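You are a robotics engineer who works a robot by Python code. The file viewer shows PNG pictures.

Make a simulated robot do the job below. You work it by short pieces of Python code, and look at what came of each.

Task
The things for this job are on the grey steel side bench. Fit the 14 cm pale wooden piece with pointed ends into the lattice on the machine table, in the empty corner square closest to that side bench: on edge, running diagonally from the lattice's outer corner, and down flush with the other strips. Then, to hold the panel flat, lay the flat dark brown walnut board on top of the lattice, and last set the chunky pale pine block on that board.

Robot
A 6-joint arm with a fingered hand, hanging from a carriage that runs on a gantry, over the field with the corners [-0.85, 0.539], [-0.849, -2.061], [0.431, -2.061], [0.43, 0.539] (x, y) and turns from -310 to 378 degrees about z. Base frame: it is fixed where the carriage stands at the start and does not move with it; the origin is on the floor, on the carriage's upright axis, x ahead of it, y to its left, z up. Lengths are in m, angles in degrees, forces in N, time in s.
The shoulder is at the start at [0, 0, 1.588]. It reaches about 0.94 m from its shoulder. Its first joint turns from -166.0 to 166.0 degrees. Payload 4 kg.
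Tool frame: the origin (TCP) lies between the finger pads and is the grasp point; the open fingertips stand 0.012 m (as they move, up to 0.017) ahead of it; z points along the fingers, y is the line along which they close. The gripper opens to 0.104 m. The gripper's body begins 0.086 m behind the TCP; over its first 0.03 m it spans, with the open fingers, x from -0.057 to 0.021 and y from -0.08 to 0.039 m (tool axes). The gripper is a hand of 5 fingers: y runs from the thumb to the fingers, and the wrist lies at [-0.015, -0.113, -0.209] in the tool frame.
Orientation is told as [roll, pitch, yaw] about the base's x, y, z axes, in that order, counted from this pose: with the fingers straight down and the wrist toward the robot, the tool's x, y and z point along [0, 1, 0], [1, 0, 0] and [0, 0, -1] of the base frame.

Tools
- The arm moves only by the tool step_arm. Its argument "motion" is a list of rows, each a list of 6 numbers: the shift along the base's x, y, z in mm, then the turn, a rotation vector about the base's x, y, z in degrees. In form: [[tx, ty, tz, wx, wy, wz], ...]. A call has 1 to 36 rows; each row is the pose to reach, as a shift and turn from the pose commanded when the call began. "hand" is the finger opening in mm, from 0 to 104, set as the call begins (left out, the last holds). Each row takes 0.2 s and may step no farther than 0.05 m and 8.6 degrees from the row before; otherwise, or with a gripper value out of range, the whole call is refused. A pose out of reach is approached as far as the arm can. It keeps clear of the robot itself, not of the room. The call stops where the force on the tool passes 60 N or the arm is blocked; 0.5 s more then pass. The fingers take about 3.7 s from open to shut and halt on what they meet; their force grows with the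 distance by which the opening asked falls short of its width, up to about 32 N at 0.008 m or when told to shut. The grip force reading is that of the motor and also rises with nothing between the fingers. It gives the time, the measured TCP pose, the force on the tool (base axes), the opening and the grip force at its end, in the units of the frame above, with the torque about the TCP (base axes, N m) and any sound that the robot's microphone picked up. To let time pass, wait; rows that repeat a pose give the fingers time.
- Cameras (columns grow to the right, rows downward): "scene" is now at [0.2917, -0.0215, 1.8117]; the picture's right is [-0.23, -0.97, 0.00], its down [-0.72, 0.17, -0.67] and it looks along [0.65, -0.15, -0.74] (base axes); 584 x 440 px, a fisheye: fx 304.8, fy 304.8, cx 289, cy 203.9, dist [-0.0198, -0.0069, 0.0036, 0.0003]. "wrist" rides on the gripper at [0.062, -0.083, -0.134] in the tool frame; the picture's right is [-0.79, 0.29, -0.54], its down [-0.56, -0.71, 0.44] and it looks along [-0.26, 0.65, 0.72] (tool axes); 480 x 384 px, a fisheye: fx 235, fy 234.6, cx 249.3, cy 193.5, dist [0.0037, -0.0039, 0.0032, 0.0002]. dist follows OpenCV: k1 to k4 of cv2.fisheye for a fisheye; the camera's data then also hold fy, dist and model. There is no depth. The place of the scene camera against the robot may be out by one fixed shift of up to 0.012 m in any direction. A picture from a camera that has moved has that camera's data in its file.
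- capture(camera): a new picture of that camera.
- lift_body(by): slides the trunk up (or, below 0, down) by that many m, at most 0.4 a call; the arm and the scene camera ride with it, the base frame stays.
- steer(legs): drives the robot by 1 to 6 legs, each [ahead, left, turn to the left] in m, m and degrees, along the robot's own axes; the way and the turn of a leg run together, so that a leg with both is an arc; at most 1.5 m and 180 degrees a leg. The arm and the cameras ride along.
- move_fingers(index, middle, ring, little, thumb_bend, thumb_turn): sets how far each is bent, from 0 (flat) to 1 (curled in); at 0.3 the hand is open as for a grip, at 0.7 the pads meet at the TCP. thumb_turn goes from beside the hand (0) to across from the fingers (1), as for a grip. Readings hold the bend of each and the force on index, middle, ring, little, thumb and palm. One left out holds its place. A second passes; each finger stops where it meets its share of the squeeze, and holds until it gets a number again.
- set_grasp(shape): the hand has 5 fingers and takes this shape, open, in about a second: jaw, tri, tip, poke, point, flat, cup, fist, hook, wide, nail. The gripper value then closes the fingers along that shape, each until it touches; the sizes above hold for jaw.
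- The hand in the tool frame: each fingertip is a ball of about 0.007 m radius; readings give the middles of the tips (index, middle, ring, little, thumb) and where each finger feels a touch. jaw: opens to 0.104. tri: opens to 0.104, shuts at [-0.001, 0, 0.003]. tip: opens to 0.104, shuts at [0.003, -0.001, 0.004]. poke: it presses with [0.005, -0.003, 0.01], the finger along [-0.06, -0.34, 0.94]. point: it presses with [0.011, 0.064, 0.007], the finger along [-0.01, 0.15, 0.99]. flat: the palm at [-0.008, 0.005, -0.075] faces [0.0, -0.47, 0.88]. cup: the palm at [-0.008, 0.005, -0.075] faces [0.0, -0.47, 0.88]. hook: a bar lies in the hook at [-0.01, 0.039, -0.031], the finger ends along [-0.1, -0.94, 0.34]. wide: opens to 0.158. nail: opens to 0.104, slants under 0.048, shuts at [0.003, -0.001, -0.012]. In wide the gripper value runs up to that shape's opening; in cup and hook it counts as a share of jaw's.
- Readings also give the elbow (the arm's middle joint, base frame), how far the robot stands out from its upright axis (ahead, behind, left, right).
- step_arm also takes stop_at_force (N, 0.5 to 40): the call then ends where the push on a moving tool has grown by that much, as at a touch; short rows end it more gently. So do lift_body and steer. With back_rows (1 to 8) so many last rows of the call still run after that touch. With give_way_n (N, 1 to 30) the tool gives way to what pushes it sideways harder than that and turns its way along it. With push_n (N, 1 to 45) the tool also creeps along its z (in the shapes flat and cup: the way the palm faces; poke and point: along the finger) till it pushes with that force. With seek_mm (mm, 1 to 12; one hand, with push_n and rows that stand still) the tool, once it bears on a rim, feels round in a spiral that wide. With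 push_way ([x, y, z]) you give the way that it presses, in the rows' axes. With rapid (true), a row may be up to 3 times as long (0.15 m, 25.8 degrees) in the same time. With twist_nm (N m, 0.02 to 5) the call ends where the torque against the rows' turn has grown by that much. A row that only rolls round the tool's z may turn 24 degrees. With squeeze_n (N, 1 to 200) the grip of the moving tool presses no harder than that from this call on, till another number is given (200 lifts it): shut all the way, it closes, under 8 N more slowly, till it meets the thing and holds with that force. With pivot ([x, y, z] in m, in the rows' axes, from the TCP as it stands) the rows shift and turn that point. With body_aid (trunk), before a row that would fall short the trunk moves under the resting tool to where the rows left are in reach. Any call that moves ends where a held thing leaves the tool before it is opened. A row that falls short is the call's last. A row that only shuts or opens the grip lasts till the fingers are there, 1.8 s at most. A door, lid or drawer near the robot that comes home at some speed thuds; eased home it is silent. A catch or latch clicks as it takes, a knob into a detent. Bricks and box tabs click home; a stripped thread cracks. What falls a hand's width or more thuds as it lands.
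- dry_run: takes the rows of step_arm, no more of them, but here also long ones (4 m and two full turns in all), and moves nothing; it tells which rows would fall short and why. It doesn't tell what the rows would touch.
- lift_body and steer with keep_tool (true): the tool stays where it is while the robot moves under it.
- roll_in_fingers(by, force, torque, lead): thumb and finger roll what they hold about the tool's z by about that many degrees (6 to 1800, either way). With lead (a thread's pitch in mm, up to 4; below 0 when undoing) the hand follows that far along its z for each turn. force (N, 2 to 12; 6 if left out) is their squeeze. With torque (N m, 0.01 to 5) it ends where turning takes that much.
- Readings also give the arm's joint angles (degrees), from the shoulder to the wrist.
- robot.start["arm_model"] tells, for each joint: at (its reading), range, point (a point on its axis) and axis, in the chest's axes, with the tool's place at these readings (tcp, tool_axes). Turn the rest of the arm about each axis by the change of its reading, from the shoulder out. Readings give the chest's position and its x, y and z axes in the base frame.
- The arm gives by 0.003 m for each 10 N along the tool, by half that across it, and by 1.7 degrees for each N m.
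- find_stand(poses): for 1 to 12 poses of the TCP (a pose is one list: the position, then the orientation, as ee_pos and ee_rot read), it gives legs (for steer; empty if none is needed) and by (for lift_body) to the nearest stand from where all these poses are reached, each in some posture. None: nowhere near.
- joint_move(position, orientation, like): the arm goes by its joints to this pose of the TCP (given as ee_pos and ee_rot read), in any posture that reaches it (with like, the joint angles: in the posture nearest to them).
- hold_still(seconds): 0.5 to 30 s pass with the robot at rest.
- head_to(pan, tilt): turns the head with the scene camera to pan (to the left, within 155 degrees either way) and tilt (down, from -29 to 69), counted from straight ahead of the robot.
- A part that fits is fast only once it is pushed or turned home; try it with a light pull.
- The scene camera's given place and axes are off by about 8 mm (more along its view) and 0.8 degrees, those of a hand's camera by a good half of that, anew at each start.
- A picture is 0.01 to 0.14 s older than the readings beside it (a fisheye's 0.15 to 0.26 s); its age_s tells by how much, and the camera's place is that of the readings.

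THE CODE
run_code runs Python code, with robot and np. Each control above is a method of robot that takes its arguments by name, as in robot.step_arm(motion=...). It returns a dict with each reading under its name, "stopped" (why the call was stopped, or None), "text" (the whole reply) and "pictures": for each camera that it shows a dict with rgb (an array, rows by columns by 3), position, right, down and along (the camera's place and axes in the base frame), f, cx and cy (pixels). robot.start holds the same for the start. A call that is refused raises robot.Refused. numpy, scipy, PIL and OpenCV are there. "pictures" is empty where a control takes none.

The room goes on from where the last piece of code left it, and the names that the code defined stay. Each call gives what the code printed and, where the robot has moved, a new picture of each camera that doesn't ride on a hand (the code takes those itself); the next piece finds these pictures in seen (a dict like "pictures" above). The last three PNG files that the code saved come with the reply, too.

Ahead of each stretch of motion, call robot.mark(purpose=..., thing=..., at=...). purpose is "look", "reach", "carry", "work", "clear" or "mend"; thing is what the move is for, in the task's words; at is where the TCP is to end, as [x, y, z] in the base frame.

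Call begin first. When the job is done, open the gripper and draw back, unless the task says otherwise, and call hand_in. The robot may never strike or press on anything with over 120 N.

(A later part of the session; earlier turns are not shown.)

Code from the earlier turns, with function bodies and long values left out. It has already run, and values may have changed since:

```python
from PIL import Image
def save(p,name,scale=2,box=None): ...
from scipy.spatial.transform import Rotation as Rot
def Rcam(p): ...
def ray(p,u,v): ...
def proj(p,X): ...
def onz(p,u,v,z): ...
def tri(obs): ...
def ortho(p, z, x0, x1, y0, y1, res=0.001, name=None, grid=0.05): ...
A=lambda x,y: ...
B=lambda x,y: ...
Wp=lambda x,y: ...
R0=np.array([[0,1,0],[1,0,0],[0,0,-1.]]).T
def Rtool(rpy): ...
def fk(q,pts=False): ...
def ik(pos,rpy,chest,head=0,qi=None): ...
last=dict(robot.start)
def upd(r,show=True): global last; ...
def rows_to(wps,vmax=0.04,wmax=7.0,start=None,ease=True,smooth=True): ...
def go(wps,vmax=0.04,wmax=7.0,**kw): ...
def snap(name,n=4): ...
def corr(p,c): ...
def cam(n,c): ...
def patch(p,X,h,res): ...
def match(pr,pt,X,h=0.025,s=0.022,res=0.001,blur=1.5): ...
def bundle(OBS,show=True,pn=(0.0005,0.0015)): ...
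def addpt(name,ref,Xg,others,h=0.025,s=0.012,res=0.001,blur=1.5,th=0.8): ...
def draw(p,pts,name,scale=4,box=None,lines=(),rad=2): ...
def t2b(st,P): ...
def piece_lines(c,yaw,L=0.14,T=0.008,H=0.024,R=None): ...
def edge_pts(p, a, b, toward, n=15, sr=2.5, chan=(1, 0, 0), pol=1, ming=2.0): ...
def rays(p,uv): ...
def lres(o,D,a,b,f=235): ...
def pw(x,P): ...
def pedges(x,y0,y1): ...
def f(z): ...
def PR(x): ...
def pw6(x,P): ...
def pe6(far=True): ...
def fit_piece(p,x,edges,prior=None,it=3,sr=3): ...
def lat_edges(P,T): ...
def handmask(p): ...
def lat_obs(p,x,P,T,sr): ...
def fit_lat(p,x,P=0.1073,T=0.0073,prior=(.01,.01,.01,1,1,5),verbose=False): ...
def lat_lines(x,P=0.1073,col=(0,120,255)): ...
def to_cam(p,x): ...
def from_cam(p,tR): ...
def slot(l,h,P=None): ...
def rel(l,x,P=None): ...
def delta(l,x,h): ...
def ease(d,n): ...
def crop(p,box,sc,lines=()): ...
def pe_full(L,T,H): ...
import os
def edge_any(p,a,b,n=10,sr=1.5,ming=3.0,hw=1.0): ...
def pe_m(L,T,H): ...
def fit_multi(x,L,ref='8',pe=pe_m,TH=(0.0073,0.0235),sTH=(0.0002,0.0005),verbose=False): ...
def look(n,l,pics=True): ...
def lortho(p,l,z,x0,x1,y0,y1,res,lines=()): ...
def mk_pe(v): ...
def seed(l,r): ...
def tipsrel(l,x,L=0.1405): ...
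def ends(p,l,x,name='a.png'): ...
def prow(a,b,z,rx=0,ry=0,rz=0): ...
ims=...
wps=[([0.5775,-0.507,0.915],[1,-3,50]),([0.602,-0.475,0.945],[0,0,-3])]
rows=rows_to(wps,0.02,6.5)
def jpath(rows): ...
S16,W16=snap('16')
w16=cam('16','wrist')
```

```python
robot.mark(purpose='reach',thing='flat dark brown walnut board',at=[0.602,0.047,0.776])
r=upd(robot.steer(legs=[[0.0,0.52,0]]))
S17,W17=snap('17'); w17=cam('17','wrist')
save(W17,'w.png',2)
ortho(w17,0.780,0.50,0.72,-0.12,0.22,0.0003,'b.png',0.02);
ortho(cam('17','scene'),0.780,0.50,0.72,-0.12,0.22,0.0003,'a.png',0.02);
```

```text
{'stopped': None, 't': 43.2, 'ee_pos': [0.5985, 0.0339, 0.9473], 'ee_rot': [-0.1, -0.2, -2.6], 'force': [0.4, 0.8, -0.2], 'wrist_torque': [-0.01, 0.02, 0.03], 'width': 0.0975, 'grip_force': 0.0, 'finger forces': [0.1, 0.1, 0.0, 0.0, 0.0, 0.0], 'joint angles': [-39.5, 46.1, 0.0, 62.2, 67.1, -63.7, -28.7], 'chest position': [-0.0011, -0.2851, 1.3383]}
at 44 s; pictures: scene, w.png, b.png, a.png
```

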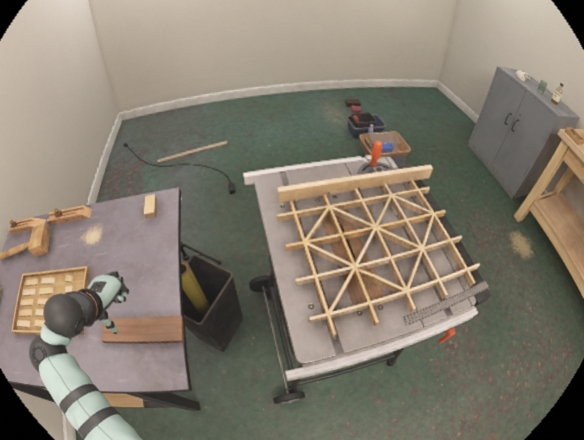

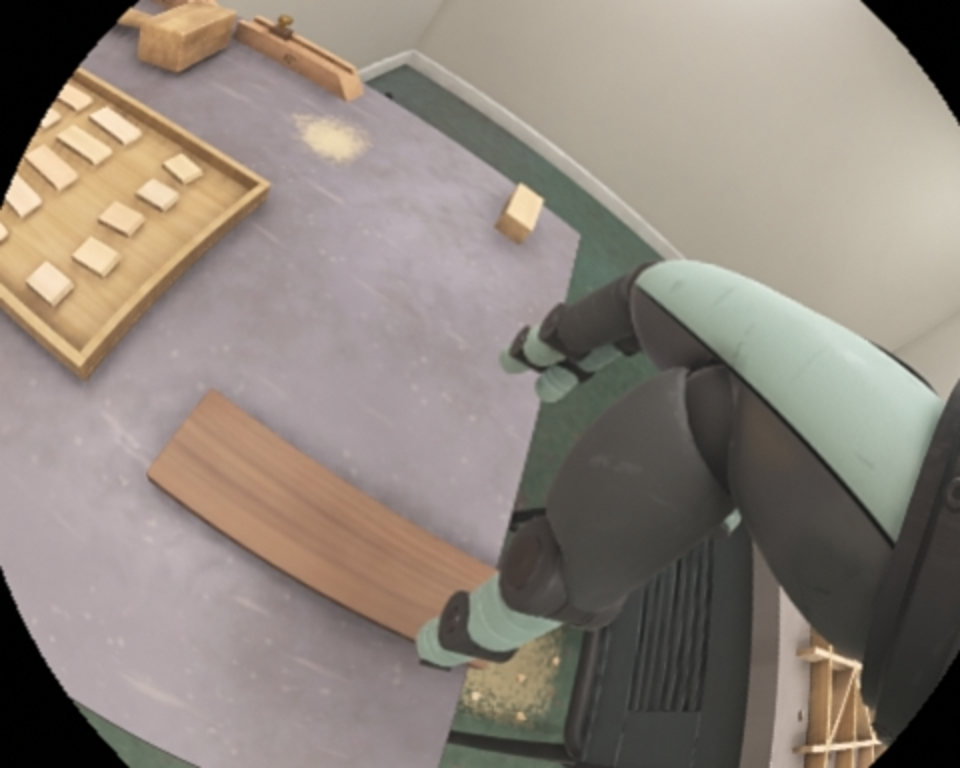

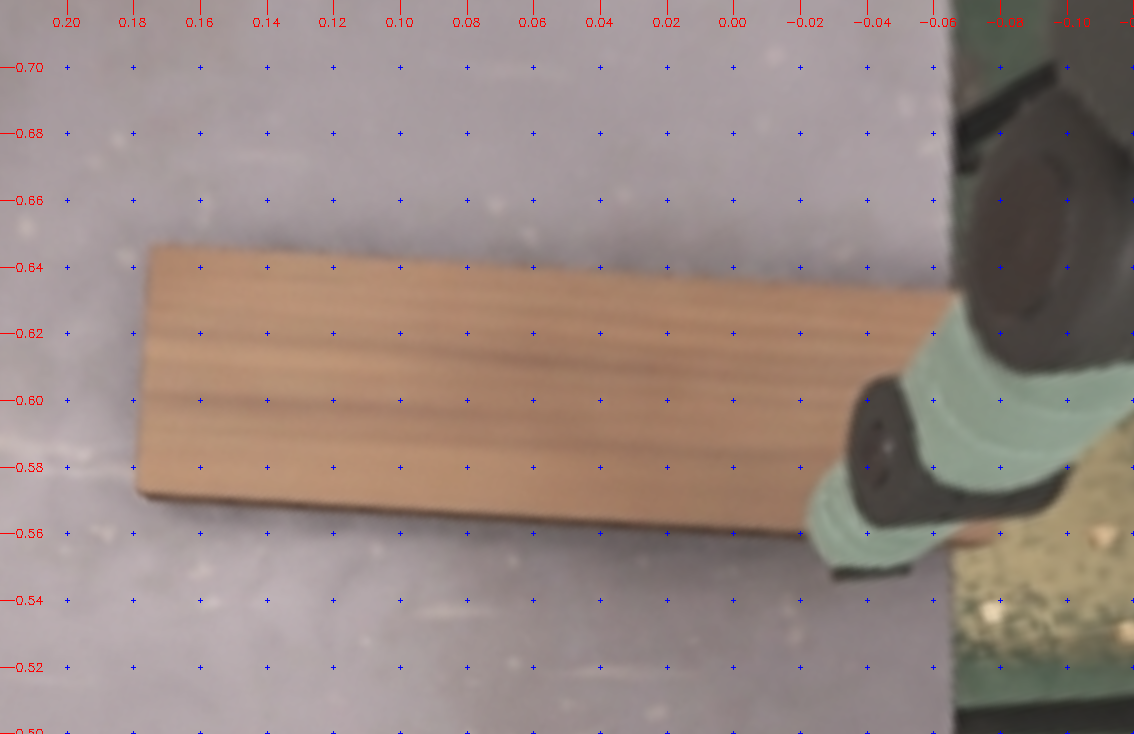

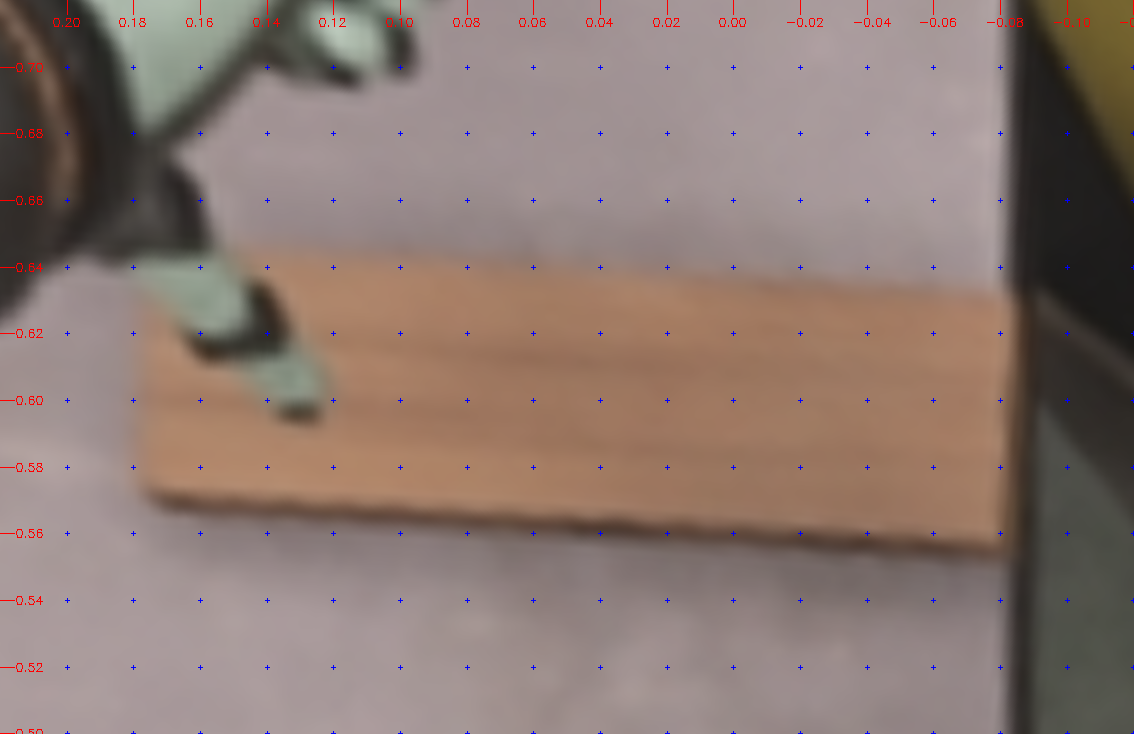

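```python
print(last['fingertips'],last['bend'])
r=go([([0.6015,0.047,0.85],[0,0,-3.3]),([0.6015,0.047,0.797],[0,0,-3.3])],vmax=0.03); print(last['fingertips'],last['bend'])
S18,W18=snap('18'); w18=cam('18','wrist')
ft=t2b(last,last['fingertips'])[[0,1,4]]; print(ft)
draw(w18,list(ft)+[np.r_[q[:2],0.778] for q in ft],'a.png',3,(60,60,420,384))
ortho(w18,0.778,0.50,0.72,-0.12,0.22,0.0003,'b.png',0.02);
```

```text
[[0.01, 0.0594, 0.0034], [-0.0098, 0.0586, 0.0043], [-0.0267, -0.0071, -0.0551], [-0.0422, -0.0107, -0.0621], [-0.0004, -0.0588, 0.0012]] [0.3, 0.3, 0.95, 0.96, 0.35, 0.98]
{'stopped': None, 't': 48.4, 'ee_pos': [0.5996, 0.0467, 0.7967], 'ee_rot': [0.1, 0.2, -3.3], 'force': [-0.3, 0.7, 0.0], 'wrist_torque': [0.01, 0.03, -0.01], 'width': 0.0975, 'grip_force': 0.0, 'finger forces': [0.1, 0.0, 0.0, 0.0, 0.0, 0.1], 'joint angles': [-37.7, 42.2, 0.0, 40.0, 35.3, -46.9, 7.7], 'chest position': [-0.0012, -0.2848, 1.3383]}
[[0.01, 0.0594, 0.0034], [-0.0098, 0.0586, 0.0043], [-0.0267, -0.0071, -0.0551], [-0.0422, -0.0107, -0.0621], [-0.0004, -0.0588, 0.0012]] [0.3, 0.3, 0.95, 0.96, 0.35, 0.98]
[[0.6595 0.0533 0.7931]
 [0.6575 0.0336 0.7922]
 [0.5409 0.0497 0.7957]]
at 50 s; pictures: scene, a.png, b.png
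```

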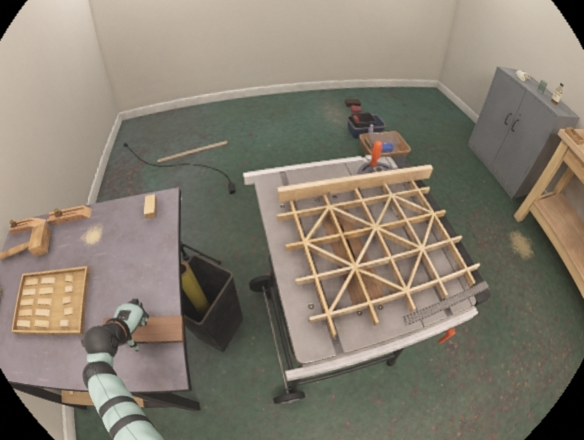

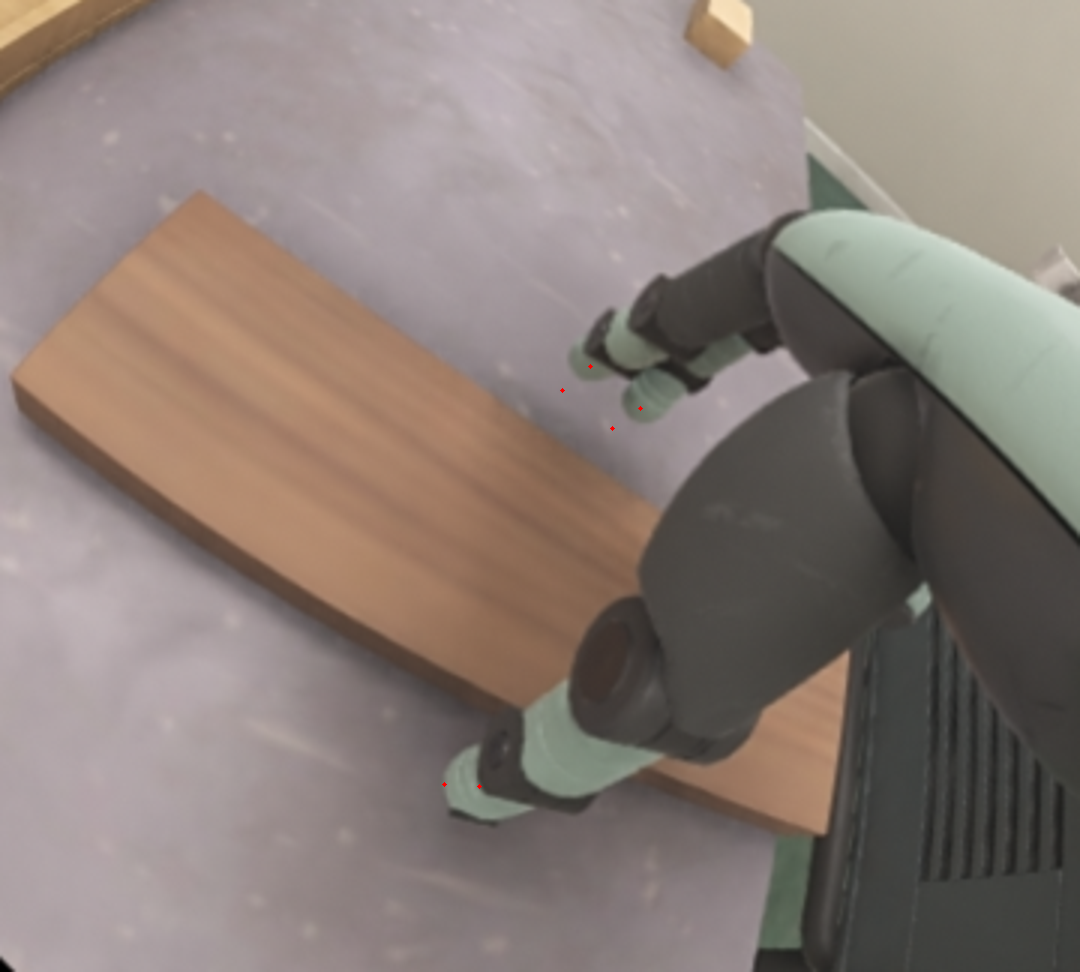

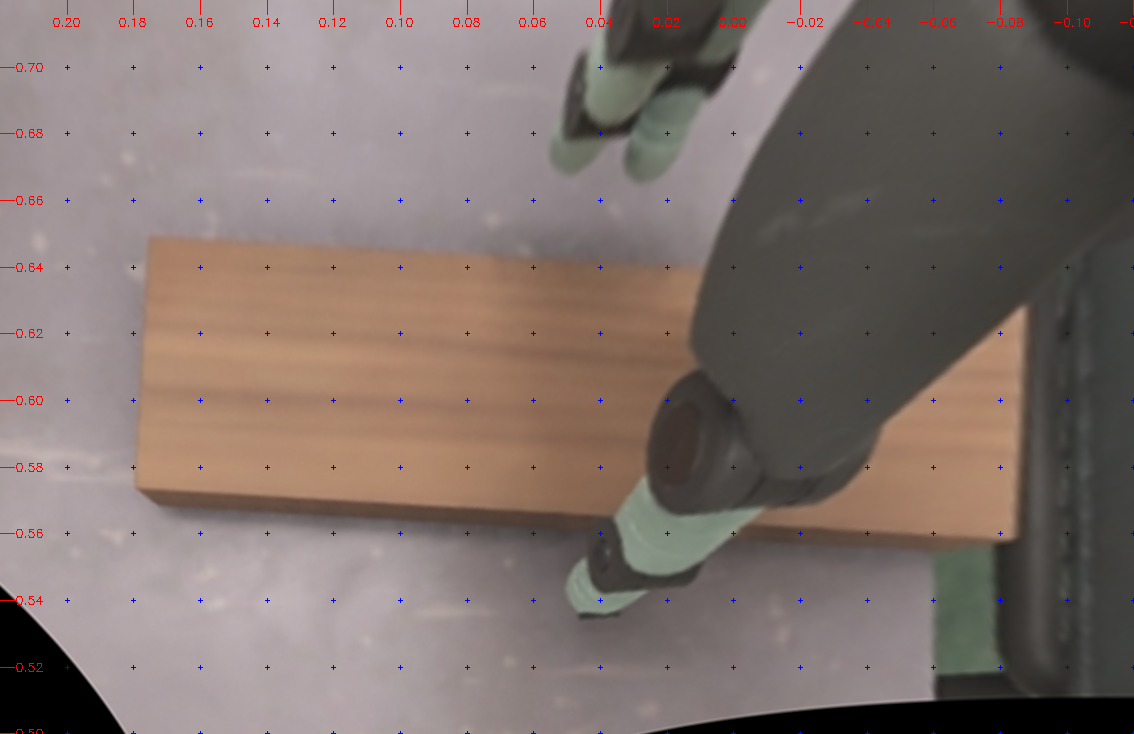

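```python
r=upd(robot.step_arm(motion=[[0.4,0.1,-4,0,0,0],[0.7,0.2,-9,0,0,0],[0.8,0.3,-14,0,0,0],[0.8,0.3,-18,0,0,0],[0.8,0.3,-21,0,0,0],[0.8,0.3,-22.5,0,0,0]],hand=90,stop_at_force=3))
if r['stopped'] is None:
    r=upd(robot.step_arm(motion=[[0]*6],hand=0,squeeze_n=22)); print(r['text'])
S19,W19=snap('19'); w19=cam('19','wrist')
draw(w19,t2b(last,last['fingertips'])[[0,1,4]],'a.png',3,(60,60,420,384))
```

```text
{'stopped': None, 't': 53.2, 'ee_pos': [0.6029, 0.049, 0.7746], 'ee_rot': [0.1, 0.1, -3.3], 'force': [-1.0, -0.4, 0.4], 'wrist_torque': [-0.04, 0.0, 0.01], 'width': 0.092, 'grip_force': 0.1, 'finger forces': [0.0, 0.0, 0.0, 0.0, 0.1, 0.0], 'joint angles': [-37.2, 44.9, 0.0, 30.5, 31.2, -41.2, 12.7], 'chest position': [-0.0012, -0.2847, 1.3383]}
{'stopped': None, 't': 55.0, 'ee_pos': [0.6026, 0.0489, 0.7742], 'ee_rot': [0.1, 0.2, -3.3], 'force': [-0.1, -0.1, 0.4], 'wrist_torque': [-0.04, 0.01, 0.02], 'width': 0.0707, 'grip_force': 22.2, 'finger forces': [10.5, 10.3, 0.0, 0.1, 20.4, 0.0], 'joint angles': [-37.2, 44.9, 0.0, 30.5, 31.2, -41.2, 12.7], 'chest position': [-0.0012, -0.2847, 1.3383]}
t: 55.0
ee_pos: [0.6026, 0.0489, 0.7742]
ee_rot: [0.1, 0.2, -3.3]
force: [-0.1, -0.1, 0.4]
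mean force: [0.27, 0.01, -0.2]
wrist_torque: [-0.04, 0.01, 0.02]
width: 0.0707
grip_force: 22.2
shape: tri
bend: [0.44, 0.44, 0.98, 0.99, 0.42, 0.99]
finger forces: [10.5, 10.3, 0.0, 0.1, 20.4, 0.0]
fingertips: [[0.0093, 0.0412, 0.004], [-0.0104, 0.0406, 0.0036], [-0.0258, -0.0073, -0.0597], [-0.0421, -0.0099, -0.0648], [-0.0005, -0.0429, 0.0025]]
touch: [[0.008, 0.0373, 0.0039], [-0.0102, 0.0367, 0.0041], -, -, [0.0004, -0.0377, 0.0025]]
joint angles: [-37.2, 44.9, 0.0, 30.5, 31.2, -41.2, 12.7]
elbow: [0.2318, -0.1059, 1.0974]
joints allow a turn about the tool's z of: [0.0, -60.0]
trunk travel left (down, up): [-0.288, 0.31]
robot x, y, heading: [-0.0026, -0.283, 0.4]
stands out: [0.675, 0.1, 0.415, 0.099]
chest position: [-0.0012, -0.2847, 1.3383]
chest axes: [[1.0, 0.0047, 0.0], [-0.0047, 1.0, 0.0], [0.0, 0.0, 1.0]]
head pan, tilt: [-13.2, 47.8]
at 55 s; pictures: scene, a.png
```

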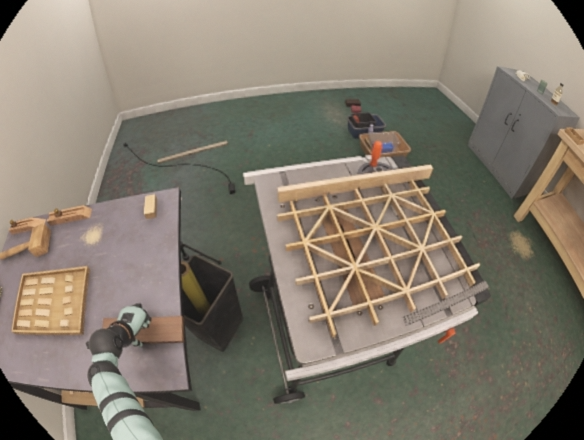

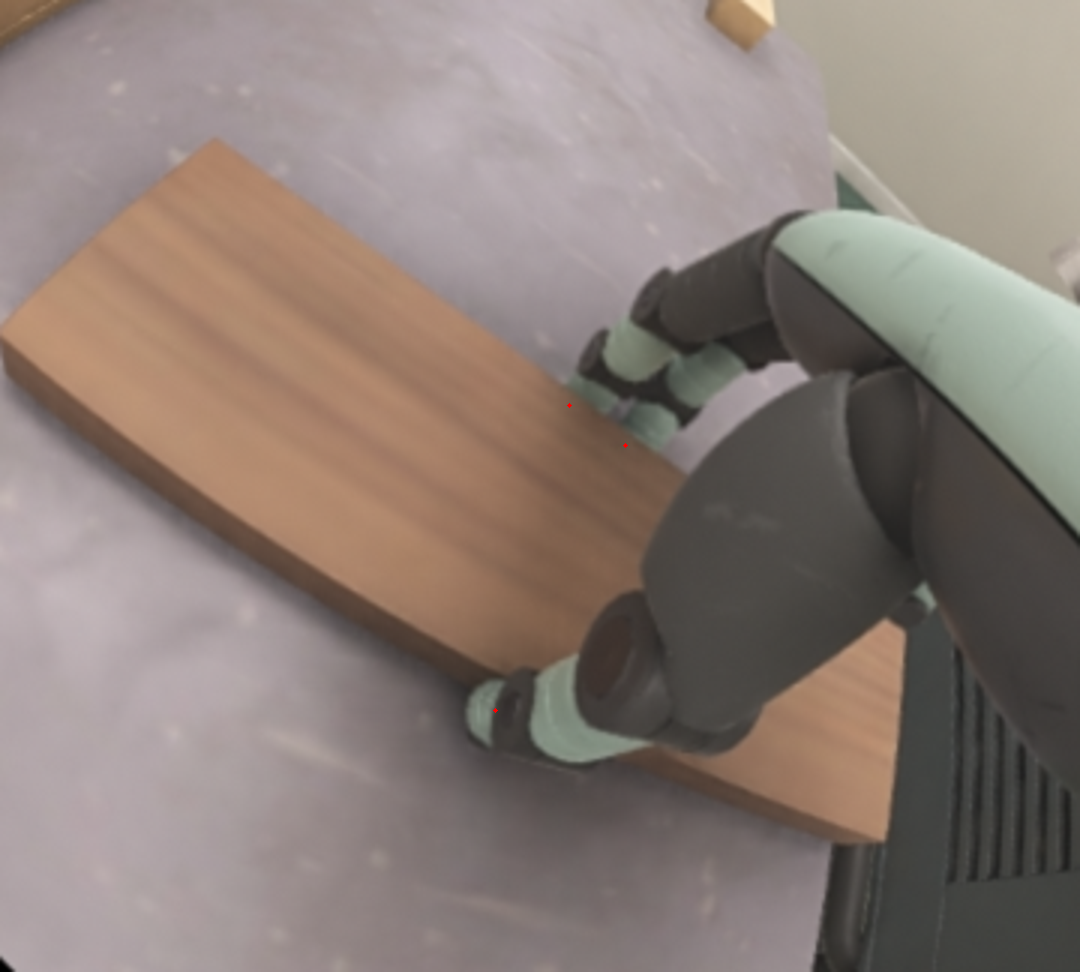

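```python
robot.mark(purpose='carry',thing='flat dark brown walnut board',at=[0.687,-0.668,0.896])
wps=[([0.604,0.047,0.83],[0,0,-3]),([0.687,-0.085,0.955],[0,0,0.7])]
rows=rows_to(wps,0.028,5); t=robot.dry_run(motion=rows)['text']; print(t)
if t.startswith('every'):
    r=upd(robot.step_arm(motion=rows))
    S20,W20=snap('20'); w20=cam('20','wrist')
    draw(w20,t2b(last,last['fingertips'])[[0,1,4]],'a.png',3,(60,60,420,384))
```

```text
every row is in reach
fingertips at the last pose, as now bent (base frame): [[0.727, -0.076, 0.95], [0.727, -0.095, 0.95], [0.679, -0.112, 1.014], [0.677, -0.128, 1.019], [0.643, -0.086, 0.951]]
{'stopped': None, 't': 58.0, 'ee_pos': [0.6843, -0.0864, 0.9554], 'ee_rot': [0.1, -0.1, 0.7], 'force': [-0.1, -0.6, -1.7], 'wrist_torque': [0.02, -0.02, 0.01], 'width': 0.0689, 'grip_force': 21.8, 'finger forces': [10.6, 10.6, 0.1, 0.0, 21.1, 0.1], 'joint angles': [-21.9, 45.7, 0.0, 62.8, 38.1, -69.1, -18.7], 'chest position': [-0.0013, -0.2848, 1.3383]}
at 58 s; pictures: scene, a.png
```

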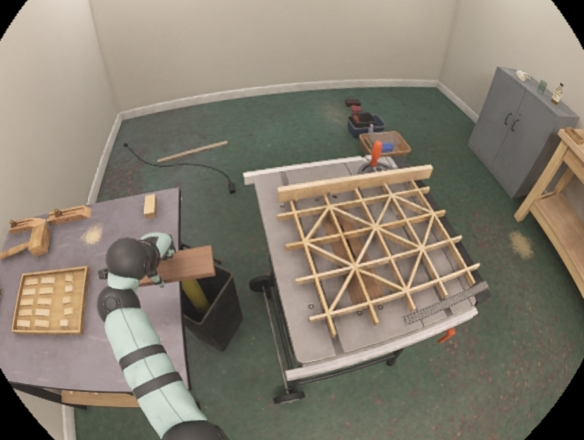

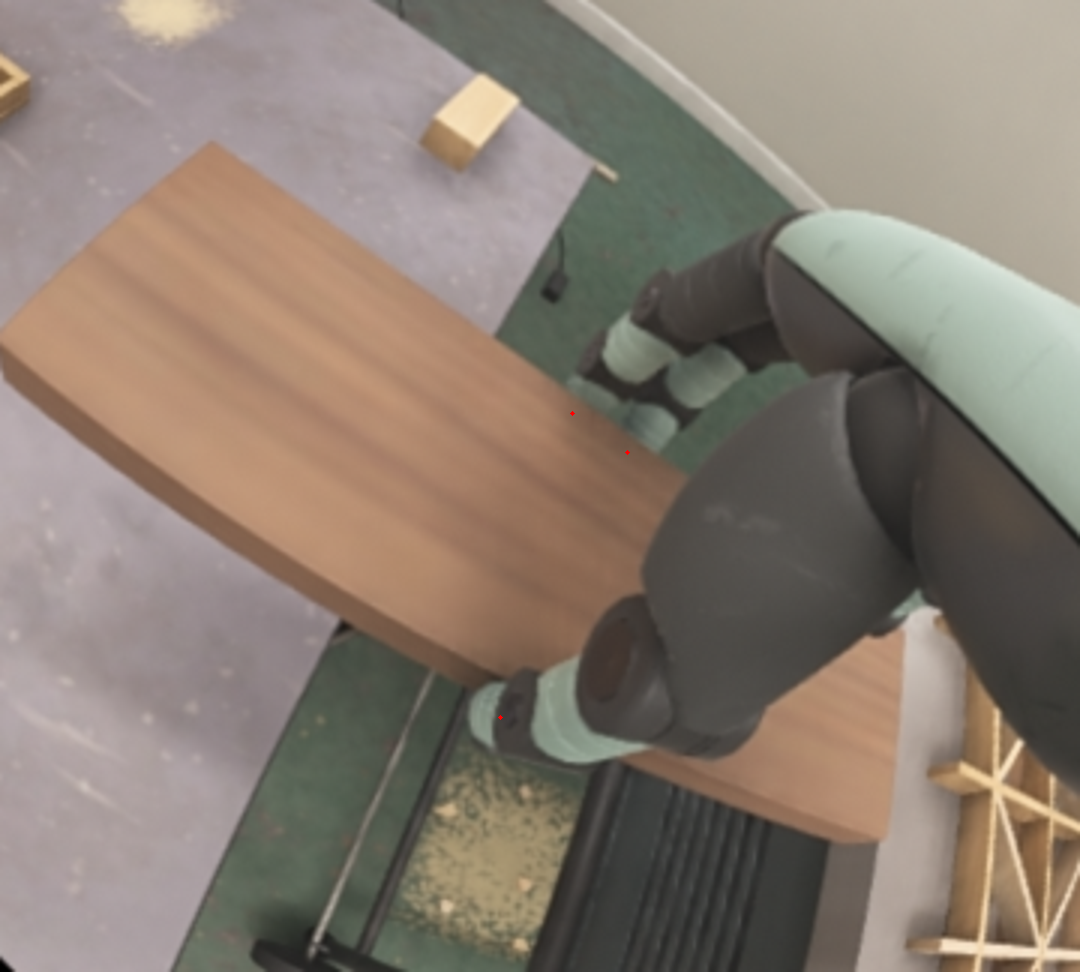

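```python
r=upd(robot.steer(legs=[[0.0,-0.585,0]]))
S21,W21=snap('21'); w21=cam('21','wrist')
save(W21,'w.png',2)
ortho(cam('21','scene'),0.8845,0.42,0.95,-0.98,-0.38,0.0006,'a.png',0.05);
```

```text
{'stopped': None, 't': 61.4, 'ee_pos': [0.687, -0.6703, 0.9555], 'ee_rot': [0.1, -0.1, 0.6], 'force': [0.2, -0.1, -2.5], 'wrist_torque': [0.02, -0.01, 0.02], 'width': 0.0688, 'grip_force': 21.9, 'finger forces': [10.4, 11.1, 0.0, 0.0, 21.5, 0.0], 'joint angles': [-22.0, 45.7, 0.0, 62.8, 38.1, -69.1, -18.7], 'chest position': [0.0014, -0.8689, 1.3383]}
at 61 s; pictures: scene, w.png, a.png
```

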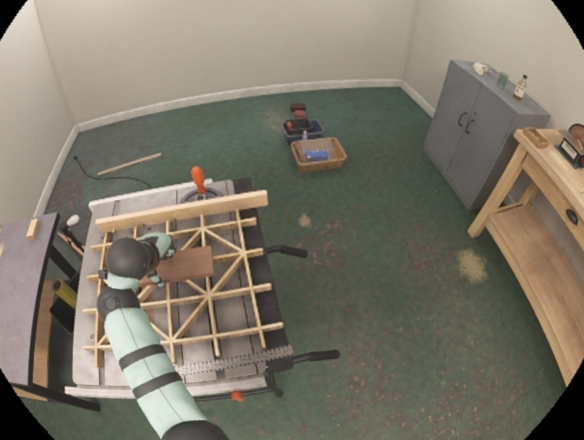

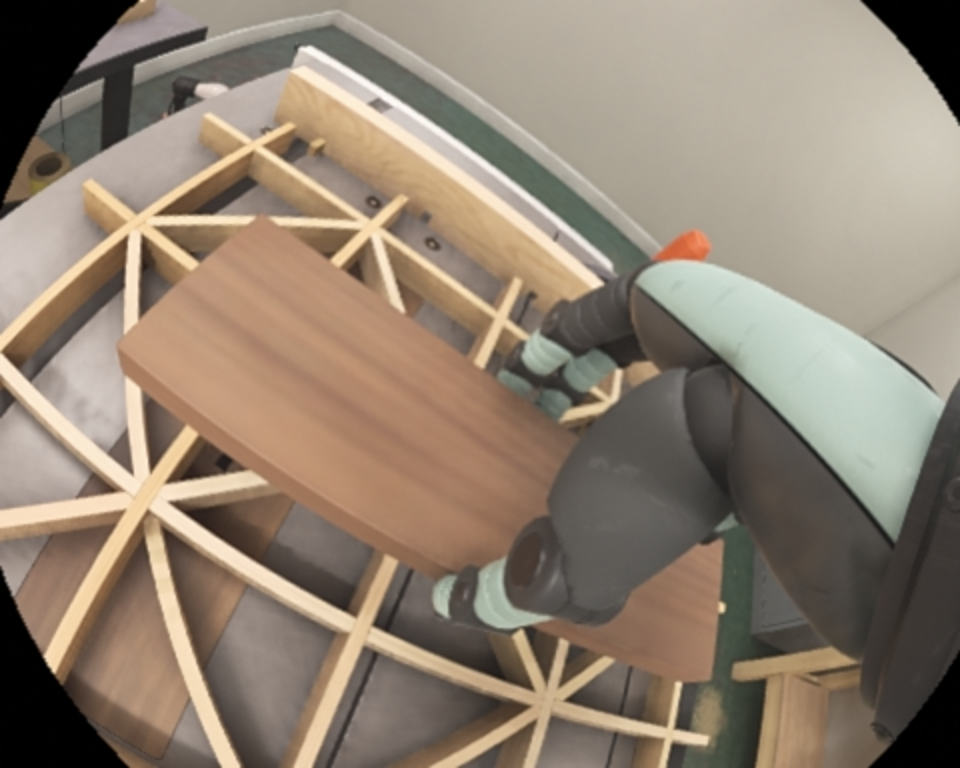

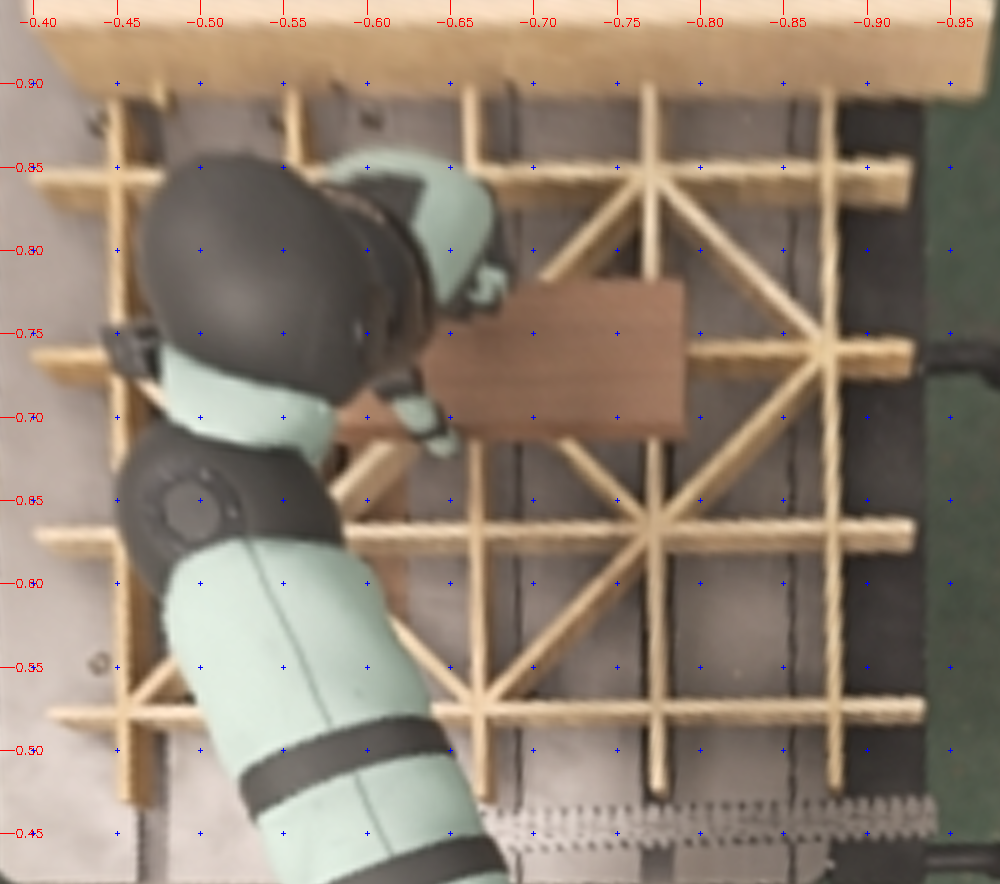

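```python
zs=[3,8,13,18,23,28,33,38,43,48,52,55,57,58.5,59.7,60.7,61.7,62.7]
rows=[[-1*min(1,z/40),4.5*min(1,z/40),-z,0,0,0] for z in zs]
r=upd(robot.step_arm(motion=rows,stop_at_force=3.5))
S22,W22=snap('22'); save(W22,'w.png',2)
```

```text
{'stopped': "stopped in row 17: the force on the tool changed by as much as was asked; the commanded pose now lies on the row's line, as far along as the tool got", 't': 65.4, 'ee_pos': [0.6871, -0.6661, 0.8973], 'ee_rot': [0.1, -0.1, 0.7], 'force': [0.2, -0.4, -1.4], 'wrist_torque': [-0.05, 0.0, 0.04], 'width': 0.0686, 'grip_force': 22.0, 'finger forces': [10.6, 10.4, 0.0, 0.0, 20.9, 0.0], 'joint angles': [-21.2, 42.9, 0.0, 57.1, 26.9, -62.1, -7.4], 'chest position': [0.0009, -0.8693, 1.3384]}
at 65 s; pictures: scene, w.png
```

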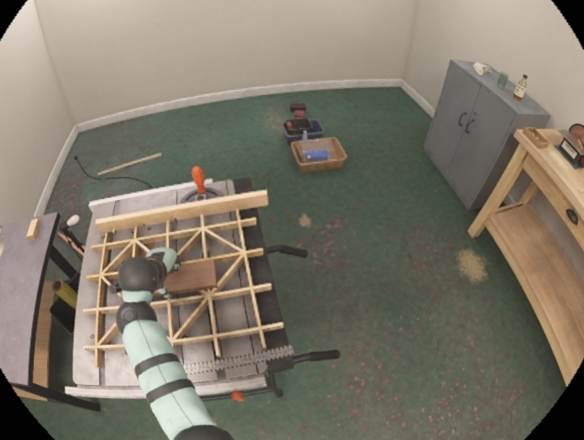

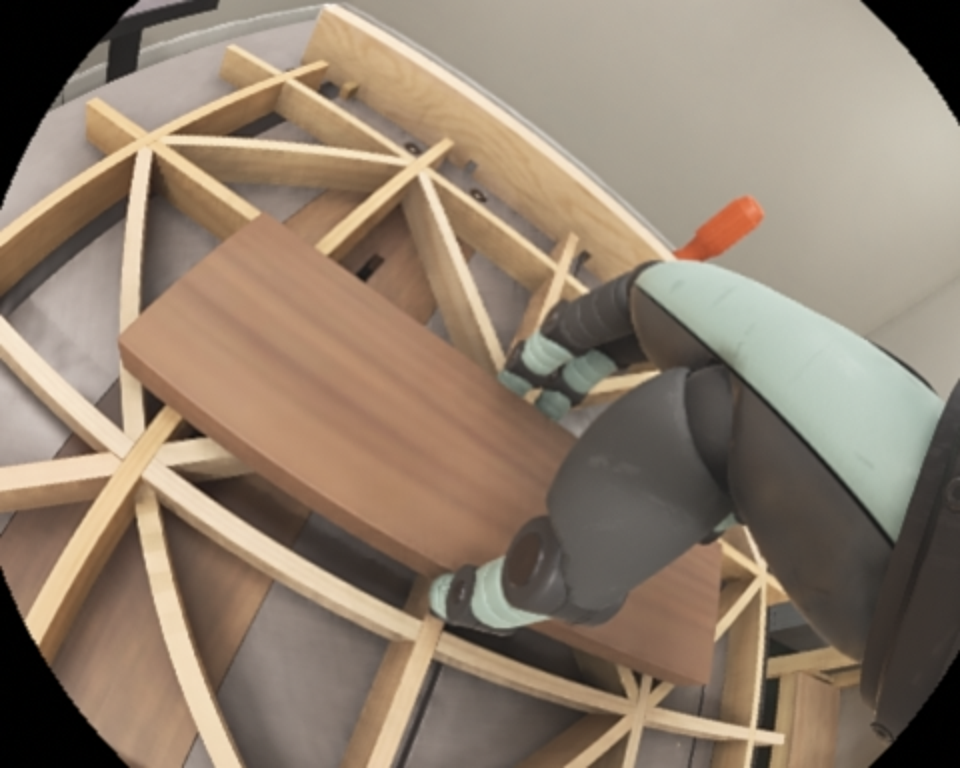

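```python
qn=np.array([-10,40,0,50,-60,-50,0.])
for cz in (1.338,1.28):
  for roll in (0,10,20):
    for cy in (0.0,-0.1,-0.2,-0.3):
        ch=np.array([0.42,cy,cz])
        print(cz,roll,cy,*ik([1.07,0.028,0.78],[roll,0,89],ch,0,qn),*ik([1.07,0.028,0.84],[roll,0,89],ch,0,qn))
print(Rtool([20,0,89])[:,2])
ims=[ortho(cam(n,c),0.793,0.96,1.18,-0.07,0.12,0.0005,'t.png',0.02) is None or np.array(Image.open('t.png')) for n,c in [('17','wrist'),('20','wrist'),('17','scene')]]
Image.fromarray(np.hstack(ims)).save('b.png'); os.remove('t.png')
```

```text
1.338 0 0.0 [ 11.3  59.1   0.    4.4 -49.4 -45.3 -56.8] 0.2643 [ 12.3  64.8   0.    2.  -56.5 -48.4 -50.1] 0.2007
1.338 0 -0.1 [  2.5  58.3   0.    5.8 -46.9 -42.2 -50.5] 0.2409 [  3.5  64.2   0.    3.2 -53.6 -45.5 -44.5] 0.173
1.338 0 -0.2 [ -6.7  57.7   0.    7.6 -42.  -38.7 -45.4] 0.2586 [ -5.7  63.4   0.    5.4 -48.3 -42.6 -39.9] 0.1852
1.338 0 -0.3 [-16.   57.3   0.    9.3 -35.3 -34.8 -41.3] 0.3222 [-15.   62.7   0.    7.7 -40.9 -39.2 -36.5] 0.2418
1.338 10 0.0 [ 10.6  60.4   0.    3.3 -49.4 -48.7 -51.6] 0.3769 [ 11.6  65.4   0.    2.  -57.2 -51.8 -44. ] 0.3181
1.338 10 -0.1 [  2.3  59.5   0.    4.8 -47.8 -45.2 -44.8] 0.3569 [  3.2  65.2   0.    2.  -54.4 -48.  -38.8] 0.2937
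1.338 10 -0.2 [ -6.5  58.7   0.    6.7 -43.9 -41.3 -39.3] 0.3749 [ -5.5  64.3   0.    4.3 -50.2 -44.6 -33.7] 0.3065
1.338 10 -0.3 [-15.3  58.2   0.    8.6 -38.1 -37.1 -34.9] 0.4349 [-14.3  63.4   0.    6.8 -43.8 -40.9 -29.9] 0.36
1.338 20 0.0 [ 10.2  61.4   0.    2.2 -49.7 -51.6 -46.4] 0.495 [ 11.2  65.8   0.    2.  -58.3 -54.5 -37.9] 0.4405
1.338 20 -0.1 [  2.3  60.4   0.    3.8 -49.1 -47.5 -39. ] 0.4773 [  3.2  65.5   0.    2.  -56.3 -50.2 -32.2] 0.4178
1.338 20 -0.2 [ -6.   59.5   0.    5.8 -46.1 -43.1 -33. ] 0.4946 [ -5.1  64.9   0.    3.3 -52.3 -45.9 -27.3] 0.43
1.338 20 -0.3 [-14.5  58.9   0.    7.8 -41.  -38.6 -28.2] 0.5505 [-13.5  64.    0.    5.9 -46.7 -41.8 -23.1] 0.48
1.28 0 0.0 [ 12.2  64.7   0.    2.  -56.3 -48.3 -50.4] 0.2025 [ 13.   69.4   0.    2.  -64.8 -51.1 -41.6] 0.1586
1.28 0 -0.1 [  3.5  64.    0.    3.3 -53.3 -45.4 -44.7] 0.175 [  4.3  69.3   0.    2.  -60.6 -48.4 -37.4] 0.1266
1.28 0 -0.2 [ -5.7  63.2   0.    5.4 -48.1 -42.4 -40.1] 0.1873 [ -4.9  69.1   0.    2.9 -54.3 -45.5 -34.2] 0.1342
1.28 0 -0.3 [-15.   62.5   0.    7.7 -40.7 -39.1 -36.7] 0.2441 [-14.1  68.2   0.    5.7 -46.4 -42.8 -31.5] 0.1848
1.28 10 0.0 [ 11.6  65.3   0.    2.  -56.9 -51.7 -44.3] 0.3198 [ 12.4  69.9   0.    2.  -65.7 -54.1 -35.2] 0.2804
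1.28 10 -0.1 [  3.2  65.    0.    2.1 -54.2 -47.9 -39. ] 0.2955 [  4.   69.7   0.    2.  -62.3 -50.7 -30.6] 0.2511
1.28 10 -0.2 [ -5.5  64.1   0.    4.4 -50.  -44.5 -33.8] 0.3084 [ -4.7  69.8   0.    2.  -56.2 -47.1 -27.9] 0.2588
1.28 10 -0.3 [-14.3  63.3   0.    6.9 -43.6 -40.8 -30.1] 0.3622 [-13.5  68.8   0.    4.7 -49.2 -43.8 -24.7] 0.3068
1.28 20 0.0 [ 11.1  65.6   0.    2.  -58.  -54.5 -38.2] 0.442 [ 12.   70.1   0.    2.  -67.1 -56.2 -28.7] 0.4063
1.28 20 -0.1 [  3.2  65.4   0.    2.  -56.  -50.1 -32.5] 0.4195 [  4.1  69.8   0.    2.  -64.3 -52.3 -23.8] 0.3783
1.28 20 -0.2 [ -5.1  64.7   0.    3.4 -52.1 -45.8 -27.5] 0.4319 [ -4.3  69.8   0.    2.  -58.8 -48.1 -20.8] 0.385
1.28 20 -0.3 [-13.5  63.8   0.    6.  -46.5 -41.7 -23.3] 0.482 [-12.7  69.2   0.    3.9 -52.2 -44.2 -17.8] 0.4295
[-0.342   0.006  -0.9397]
at 65 s; pictures: b.png
```

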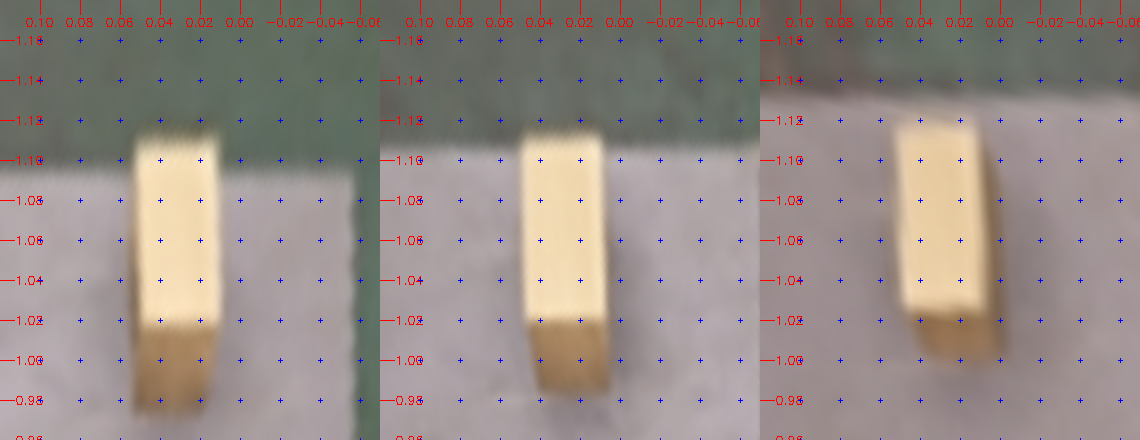

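```python
for roll in (-15,-20,-25,-30):
    for cy in (-0.1,-0.2,-0.3):
        ch=np.array([0.42,cy,1.338]); q=qn
        print(roll,cy)
        for z in (0.78,0.87,0.97):
            q,e=ik([1.068,0.028,z],[roll,0,91],ch,0,q); print('    ',z,q,e)
print('place')
for roll in (-25,):
  for rl in ([0.65,0.13],[0.65,0.25],[0.68,0.0],[0.68,-0.15],[0.65,-0.25]):
    for z in (0.97,0.92): print(rl,z,*ik([rl[0],rl[1],z],[roll,0,0],np.array([0,0,1.338]),0,np.array([0,35,0,70,30,-70,0.])))
```

```text
-15 -0.1
     0.78 [  3.5  56.2   0.    7.1 -47.  -36.5 -60.8] 0.0885
     0.87 [  5.3  58.9   0.   18.  -63.4 -46.  -42.6] 0.0
     0.97 [  6.   61.7   0.   32.9 -83.7 -51.2 -16.8] 0.0
-15 -0.2
     0.78 [ -6.6  55.8   0.    8.7 -40.7 -33.5 -56. ] 0.1028
     0.87 [ -4.7  59.5   0.   17.2 -54.7 -44.  -41.2] 0.0
     0.97 [ -3.6  61.1   0.   34.1 -74.6 -52.1 -16.2] 0.0
-15 -0.3
     0.78 [-16.8  55.6   0.   10.2 -32.3 -30.1 -52.2] 0.1699
     0.87 [-15.   64.    0.    7.9 -41.1 -37.8 -45. ] 0.0431
     0.97 [-13.4  65.    0.   24.9 -58.7 -50.5 -24. ] 0.0
-20 -0.1
     0.78 [  3.9  55.2   0.    7.6 -47.2 -33.8 -64. ] 0.0404
     0.87 [  5.7  51.2   0.   34.2 -67.5 -47.  -37.7] 0.0
     0.97 [  6.1  57.    0.   42.6 -84.  -50.6 -16.3] 0.0233
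-20 -0.2
     0.78 [ -6.5  54.9   0.    9.1 -40.2 -31.  -59.3] 0.0528
     0.87 [ -4.5  51.    0.   34.6 -57.9 -46.5 -36.7] 0.0
     0.97 [ -3.6  55.6   0.   45.7 -75.9 -52.6 -14.5] 0.0
-20 -0.3
     0.78 [-17.1  54.8   0.   10.6 -31.2 -27.7 -55.4] 0.1207
     0.87 [-15.   57.9   0.   20.3 -43.  -40.6 -43.3] 0.0
     0.97 [-13.6  58.2   0.   39.2 -60.6 -52.7 -21.3] 0.0
-25 -0.1
     0.78 [  4.6  51.1   0.   14.9 -49.1 -33.2 -64.2] 0.0
     0.87 [  5.9  45.7   0.   44.5 -67.9 -46.5 -37.4] 0.0
     0.97 [  6.3  51.4   0.   53.7 -84.  -50.  -16. ] 0.0238
-25 -0.2
     0.78 [ -6.3  53.9   0.    9.5 -39.9 -28.1 -62.6] 0.0058
     0.87 [ -4.7  45.4   0.   45.  -57.5 -46.6 -37.2] 0.0
     0.97 [ -3.7  50.8   0.   54.9 -75.1 -52.8 -15.4] 0.0
-25 -0.3
     0.78 [-17.3  53.9   0.   10.9 -30.1 -25.  -58.6] 0.0743
     0.87 [-15.3  49.9   0.   36.  -43.6 -43.5 -41.8] 0.0
     0.97 [-14.   53.    0.   49.3 -59.6 -53.7 -22.3] 0.0
-30 -0.1
     0.78 [  4.9  42.7   0.   31.  -51.2 -34.8 -61.4] 0.0
     0.87 [  6.1  41.1   0.   52.4 -66.6 -45.2 -39.4] 0.0
     0.97 [  6.7  47.1   0.   62.3 -84.  -49.2 -16.6] 0.0004
-30 -0.2
     0.78 [ -6.2  43.6   0.   29.7 -41.7 -32.2 -59.1] 0.0
     0.87 [ -4.9  40.8   0.   52.8 -55.4 -45.9 -39.7] 0.0
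     0.97 [ -3.9  46.4   0.   62.6 -72.8 -52.6 -18.2] 0.0
-30 -0.3
     0.78 [-17.5  52.9   0.   11.2 -29.1 -21.8 -62. ] 0.0315
     0.87 [-15.9  44.7   0.   45.2 -41.4 -43.6 -43.9] 0.0
     0.97 [-14.6  48.4   0.   57.4 -56.8 -54.  -25.5] 0.0
place
[0.65, 0.13] 0.97 [-28.6  49.    0.   59.2  78.1 -53.3 -64. ] 0.0
[0.65, 0.13] 0.92 [-28.2  45.2   0.   55.9  68.9 -51.4 -52.8] 0.0
[0.65, 0.25] 0.97 [-37.9  61.5   0.   31.   69.6 -47.3 -41.1] 0.0
[0.65, 0.25] 0.92 [-37.5  60.4   0.   23.1  60.9 -43.5 -29.6] 0.0
[0.68, 0.0] 0.97 [-14.8  45.6   0.   65.3  66.9 -58.6 -66.2] 0.0
[0.68, 0.0] 0.92 [-14.1  41.7   0.   62.3  56.7 -55.4 -54.8] 0.0
[0.68, -0.15] 0.97 [  1.7  42.1   0.   70.9  48.8 -64.8 -63. ] 0.0
[0.68, -0.15] 0.92 [  2.7  38.5   0.   67.5  38.1 -60.  -52. ] 0.0
[0.65, -0.25] 0.97 [ 13.9  38.6   0.   76.4  31.7 -69.6 -56.5] 0.0
[0.65, -0.25] 0.92 [ 15.1  35.5   0.   72.3  22.2 -63.4 -47.4] 0.0
at 65 s; pictures: none, as the robot has not moved
```

```python
robot.mark(purpose='clear',thing='flat dark brown walnut board',at=[0.65,-0.69,0.965])
r=upd(robot.step_arm(motion=[[0,0,-0.3,0,0,0],[0,0,-0.3,0,0,0],[0,0,0,0,0,0],[0,0,1,0,0,0]],hand=92))
wps=[([0.685,-0.666,0.94],[-1,0,2]),([0.65,-0.69,0.965],[-30,0,91])]
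rows=rows_to(wps,0.02,7); jpath(rows); print(robot.dry_run(motion=rows)['text'])
```

```text
{'stopped': None, 't': 67.6, 'ee_pos': [0.6872, -0.6658, 0.897], 'ee_rot': [0.1, -0.2, 0.6], 'force': [0.9, -1.0, 0.7], 'wrist_torque': [-0.02, 0.0, -0.01], 'width': 0.0931, 'grip_force': 0.1, 'finger forces': [0.0, 0.0, 0.0, 0.0, 0.0, 0.0], 'joint angles': [-21.3, 42.9, 0.0, 57.2, 27.1, -62.1, -7.4], 'chest position': [0.001, -0.8692, 1.3384]}
[ 0.6869 -0.6658  0.9037] [-21.4  43.1   0.   57.8  28.1 -62.8  -8.6] 0.0
[ 0.6861 -0.6659  0.918 ] [-21.8  43.7   0.   59.5  30.9 -64.7 -11.9] 0.0
[ 0.6849 -0.6662  0.9347] [-22.1  44.2   0.   61.7  33.6 -66.9 -16.2] 0.0
[ 0.6829 -0.6675  0.9415] [-21.3  42.6   0.   65.4  29.9 -68.2 -18.3] 0.0
[ 0.6803 -0.6692  0.9433] [-19.6  40.2   0.   69.4  20.9 -69.  -17.5] 0.0
[ 0.6778 -0.6709  0.9451] [-17.5  38.3   0.   72.6   9.9 -69.4 -14.9] 0.0
[ 0.6753 -0.6727  0.9469] [-15.   37.    0.   74.7  -2.6 -69.2 -11.1] 0.0
[ 0.6727 -0.6744  0.9488] [-12.4  36.5   0.   75.8 -15.1 -68.3  -7.3] 0.0
[ 0.6702 -0.6761  0.9506] [ -9.9  36.5   0.   76.  -26.5 -66.7  -4.5] 0.0
[ 0.6677 -0.6779  0.9524] [ -7.8  37.    0.   75.6 -36.4 -64.8  -2.9] 0.0
[ 0.6652 -0.6796  0.9542] [ -5.9  37.8   0.   74.8 -44.9 -62.6  -2.7] 0.0
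[ 0.6626 -0.6813  0.956 ] [ -4.2  38.8   0.   73.5 -52.2 -60.4  -3.4] 0.0
[ 0.6601 -0.6831  0.9578] [ -2.8  40.    0.   72.  -58.6 -58.2  -5.1] 0.0
[ 0.6576 -0.6848  0.9596] [ -1.5  41.3   0.   70.1 -64.2 -56.1  -7.5] 0.0
[ 0.6551 -0.6865  0.9614] [ -0.3  42.8   0.   67.9 -69.2 -54.1 -10.5] 0.0
[ 0.6525 -0.6883  0.9632] [  0.6  44.4   0.   65.4 -73.7 -52.3 -14.1] 0.0
[ 0.6508 -0.6895  0.9645] [  1.2  45.6   0.   63.4 -76.6 -51.3 -16.9] 0.0
[ 0.65  -0.69   0.965] [  1.4  46.2   0.   62.5 -77.7 -50.8 -18.1] 0.0
every row is in reach
fingertips at the last pose, as now bent (base frame): [[0.642, -0.637, 0.957], [0.659, -0.637, 0.967], [0.644, -0.697, 1.027], [0.655, -0.7, 1.04], [0.652, -0.744, 0.963]]
at 68 s; pictures: scene
```

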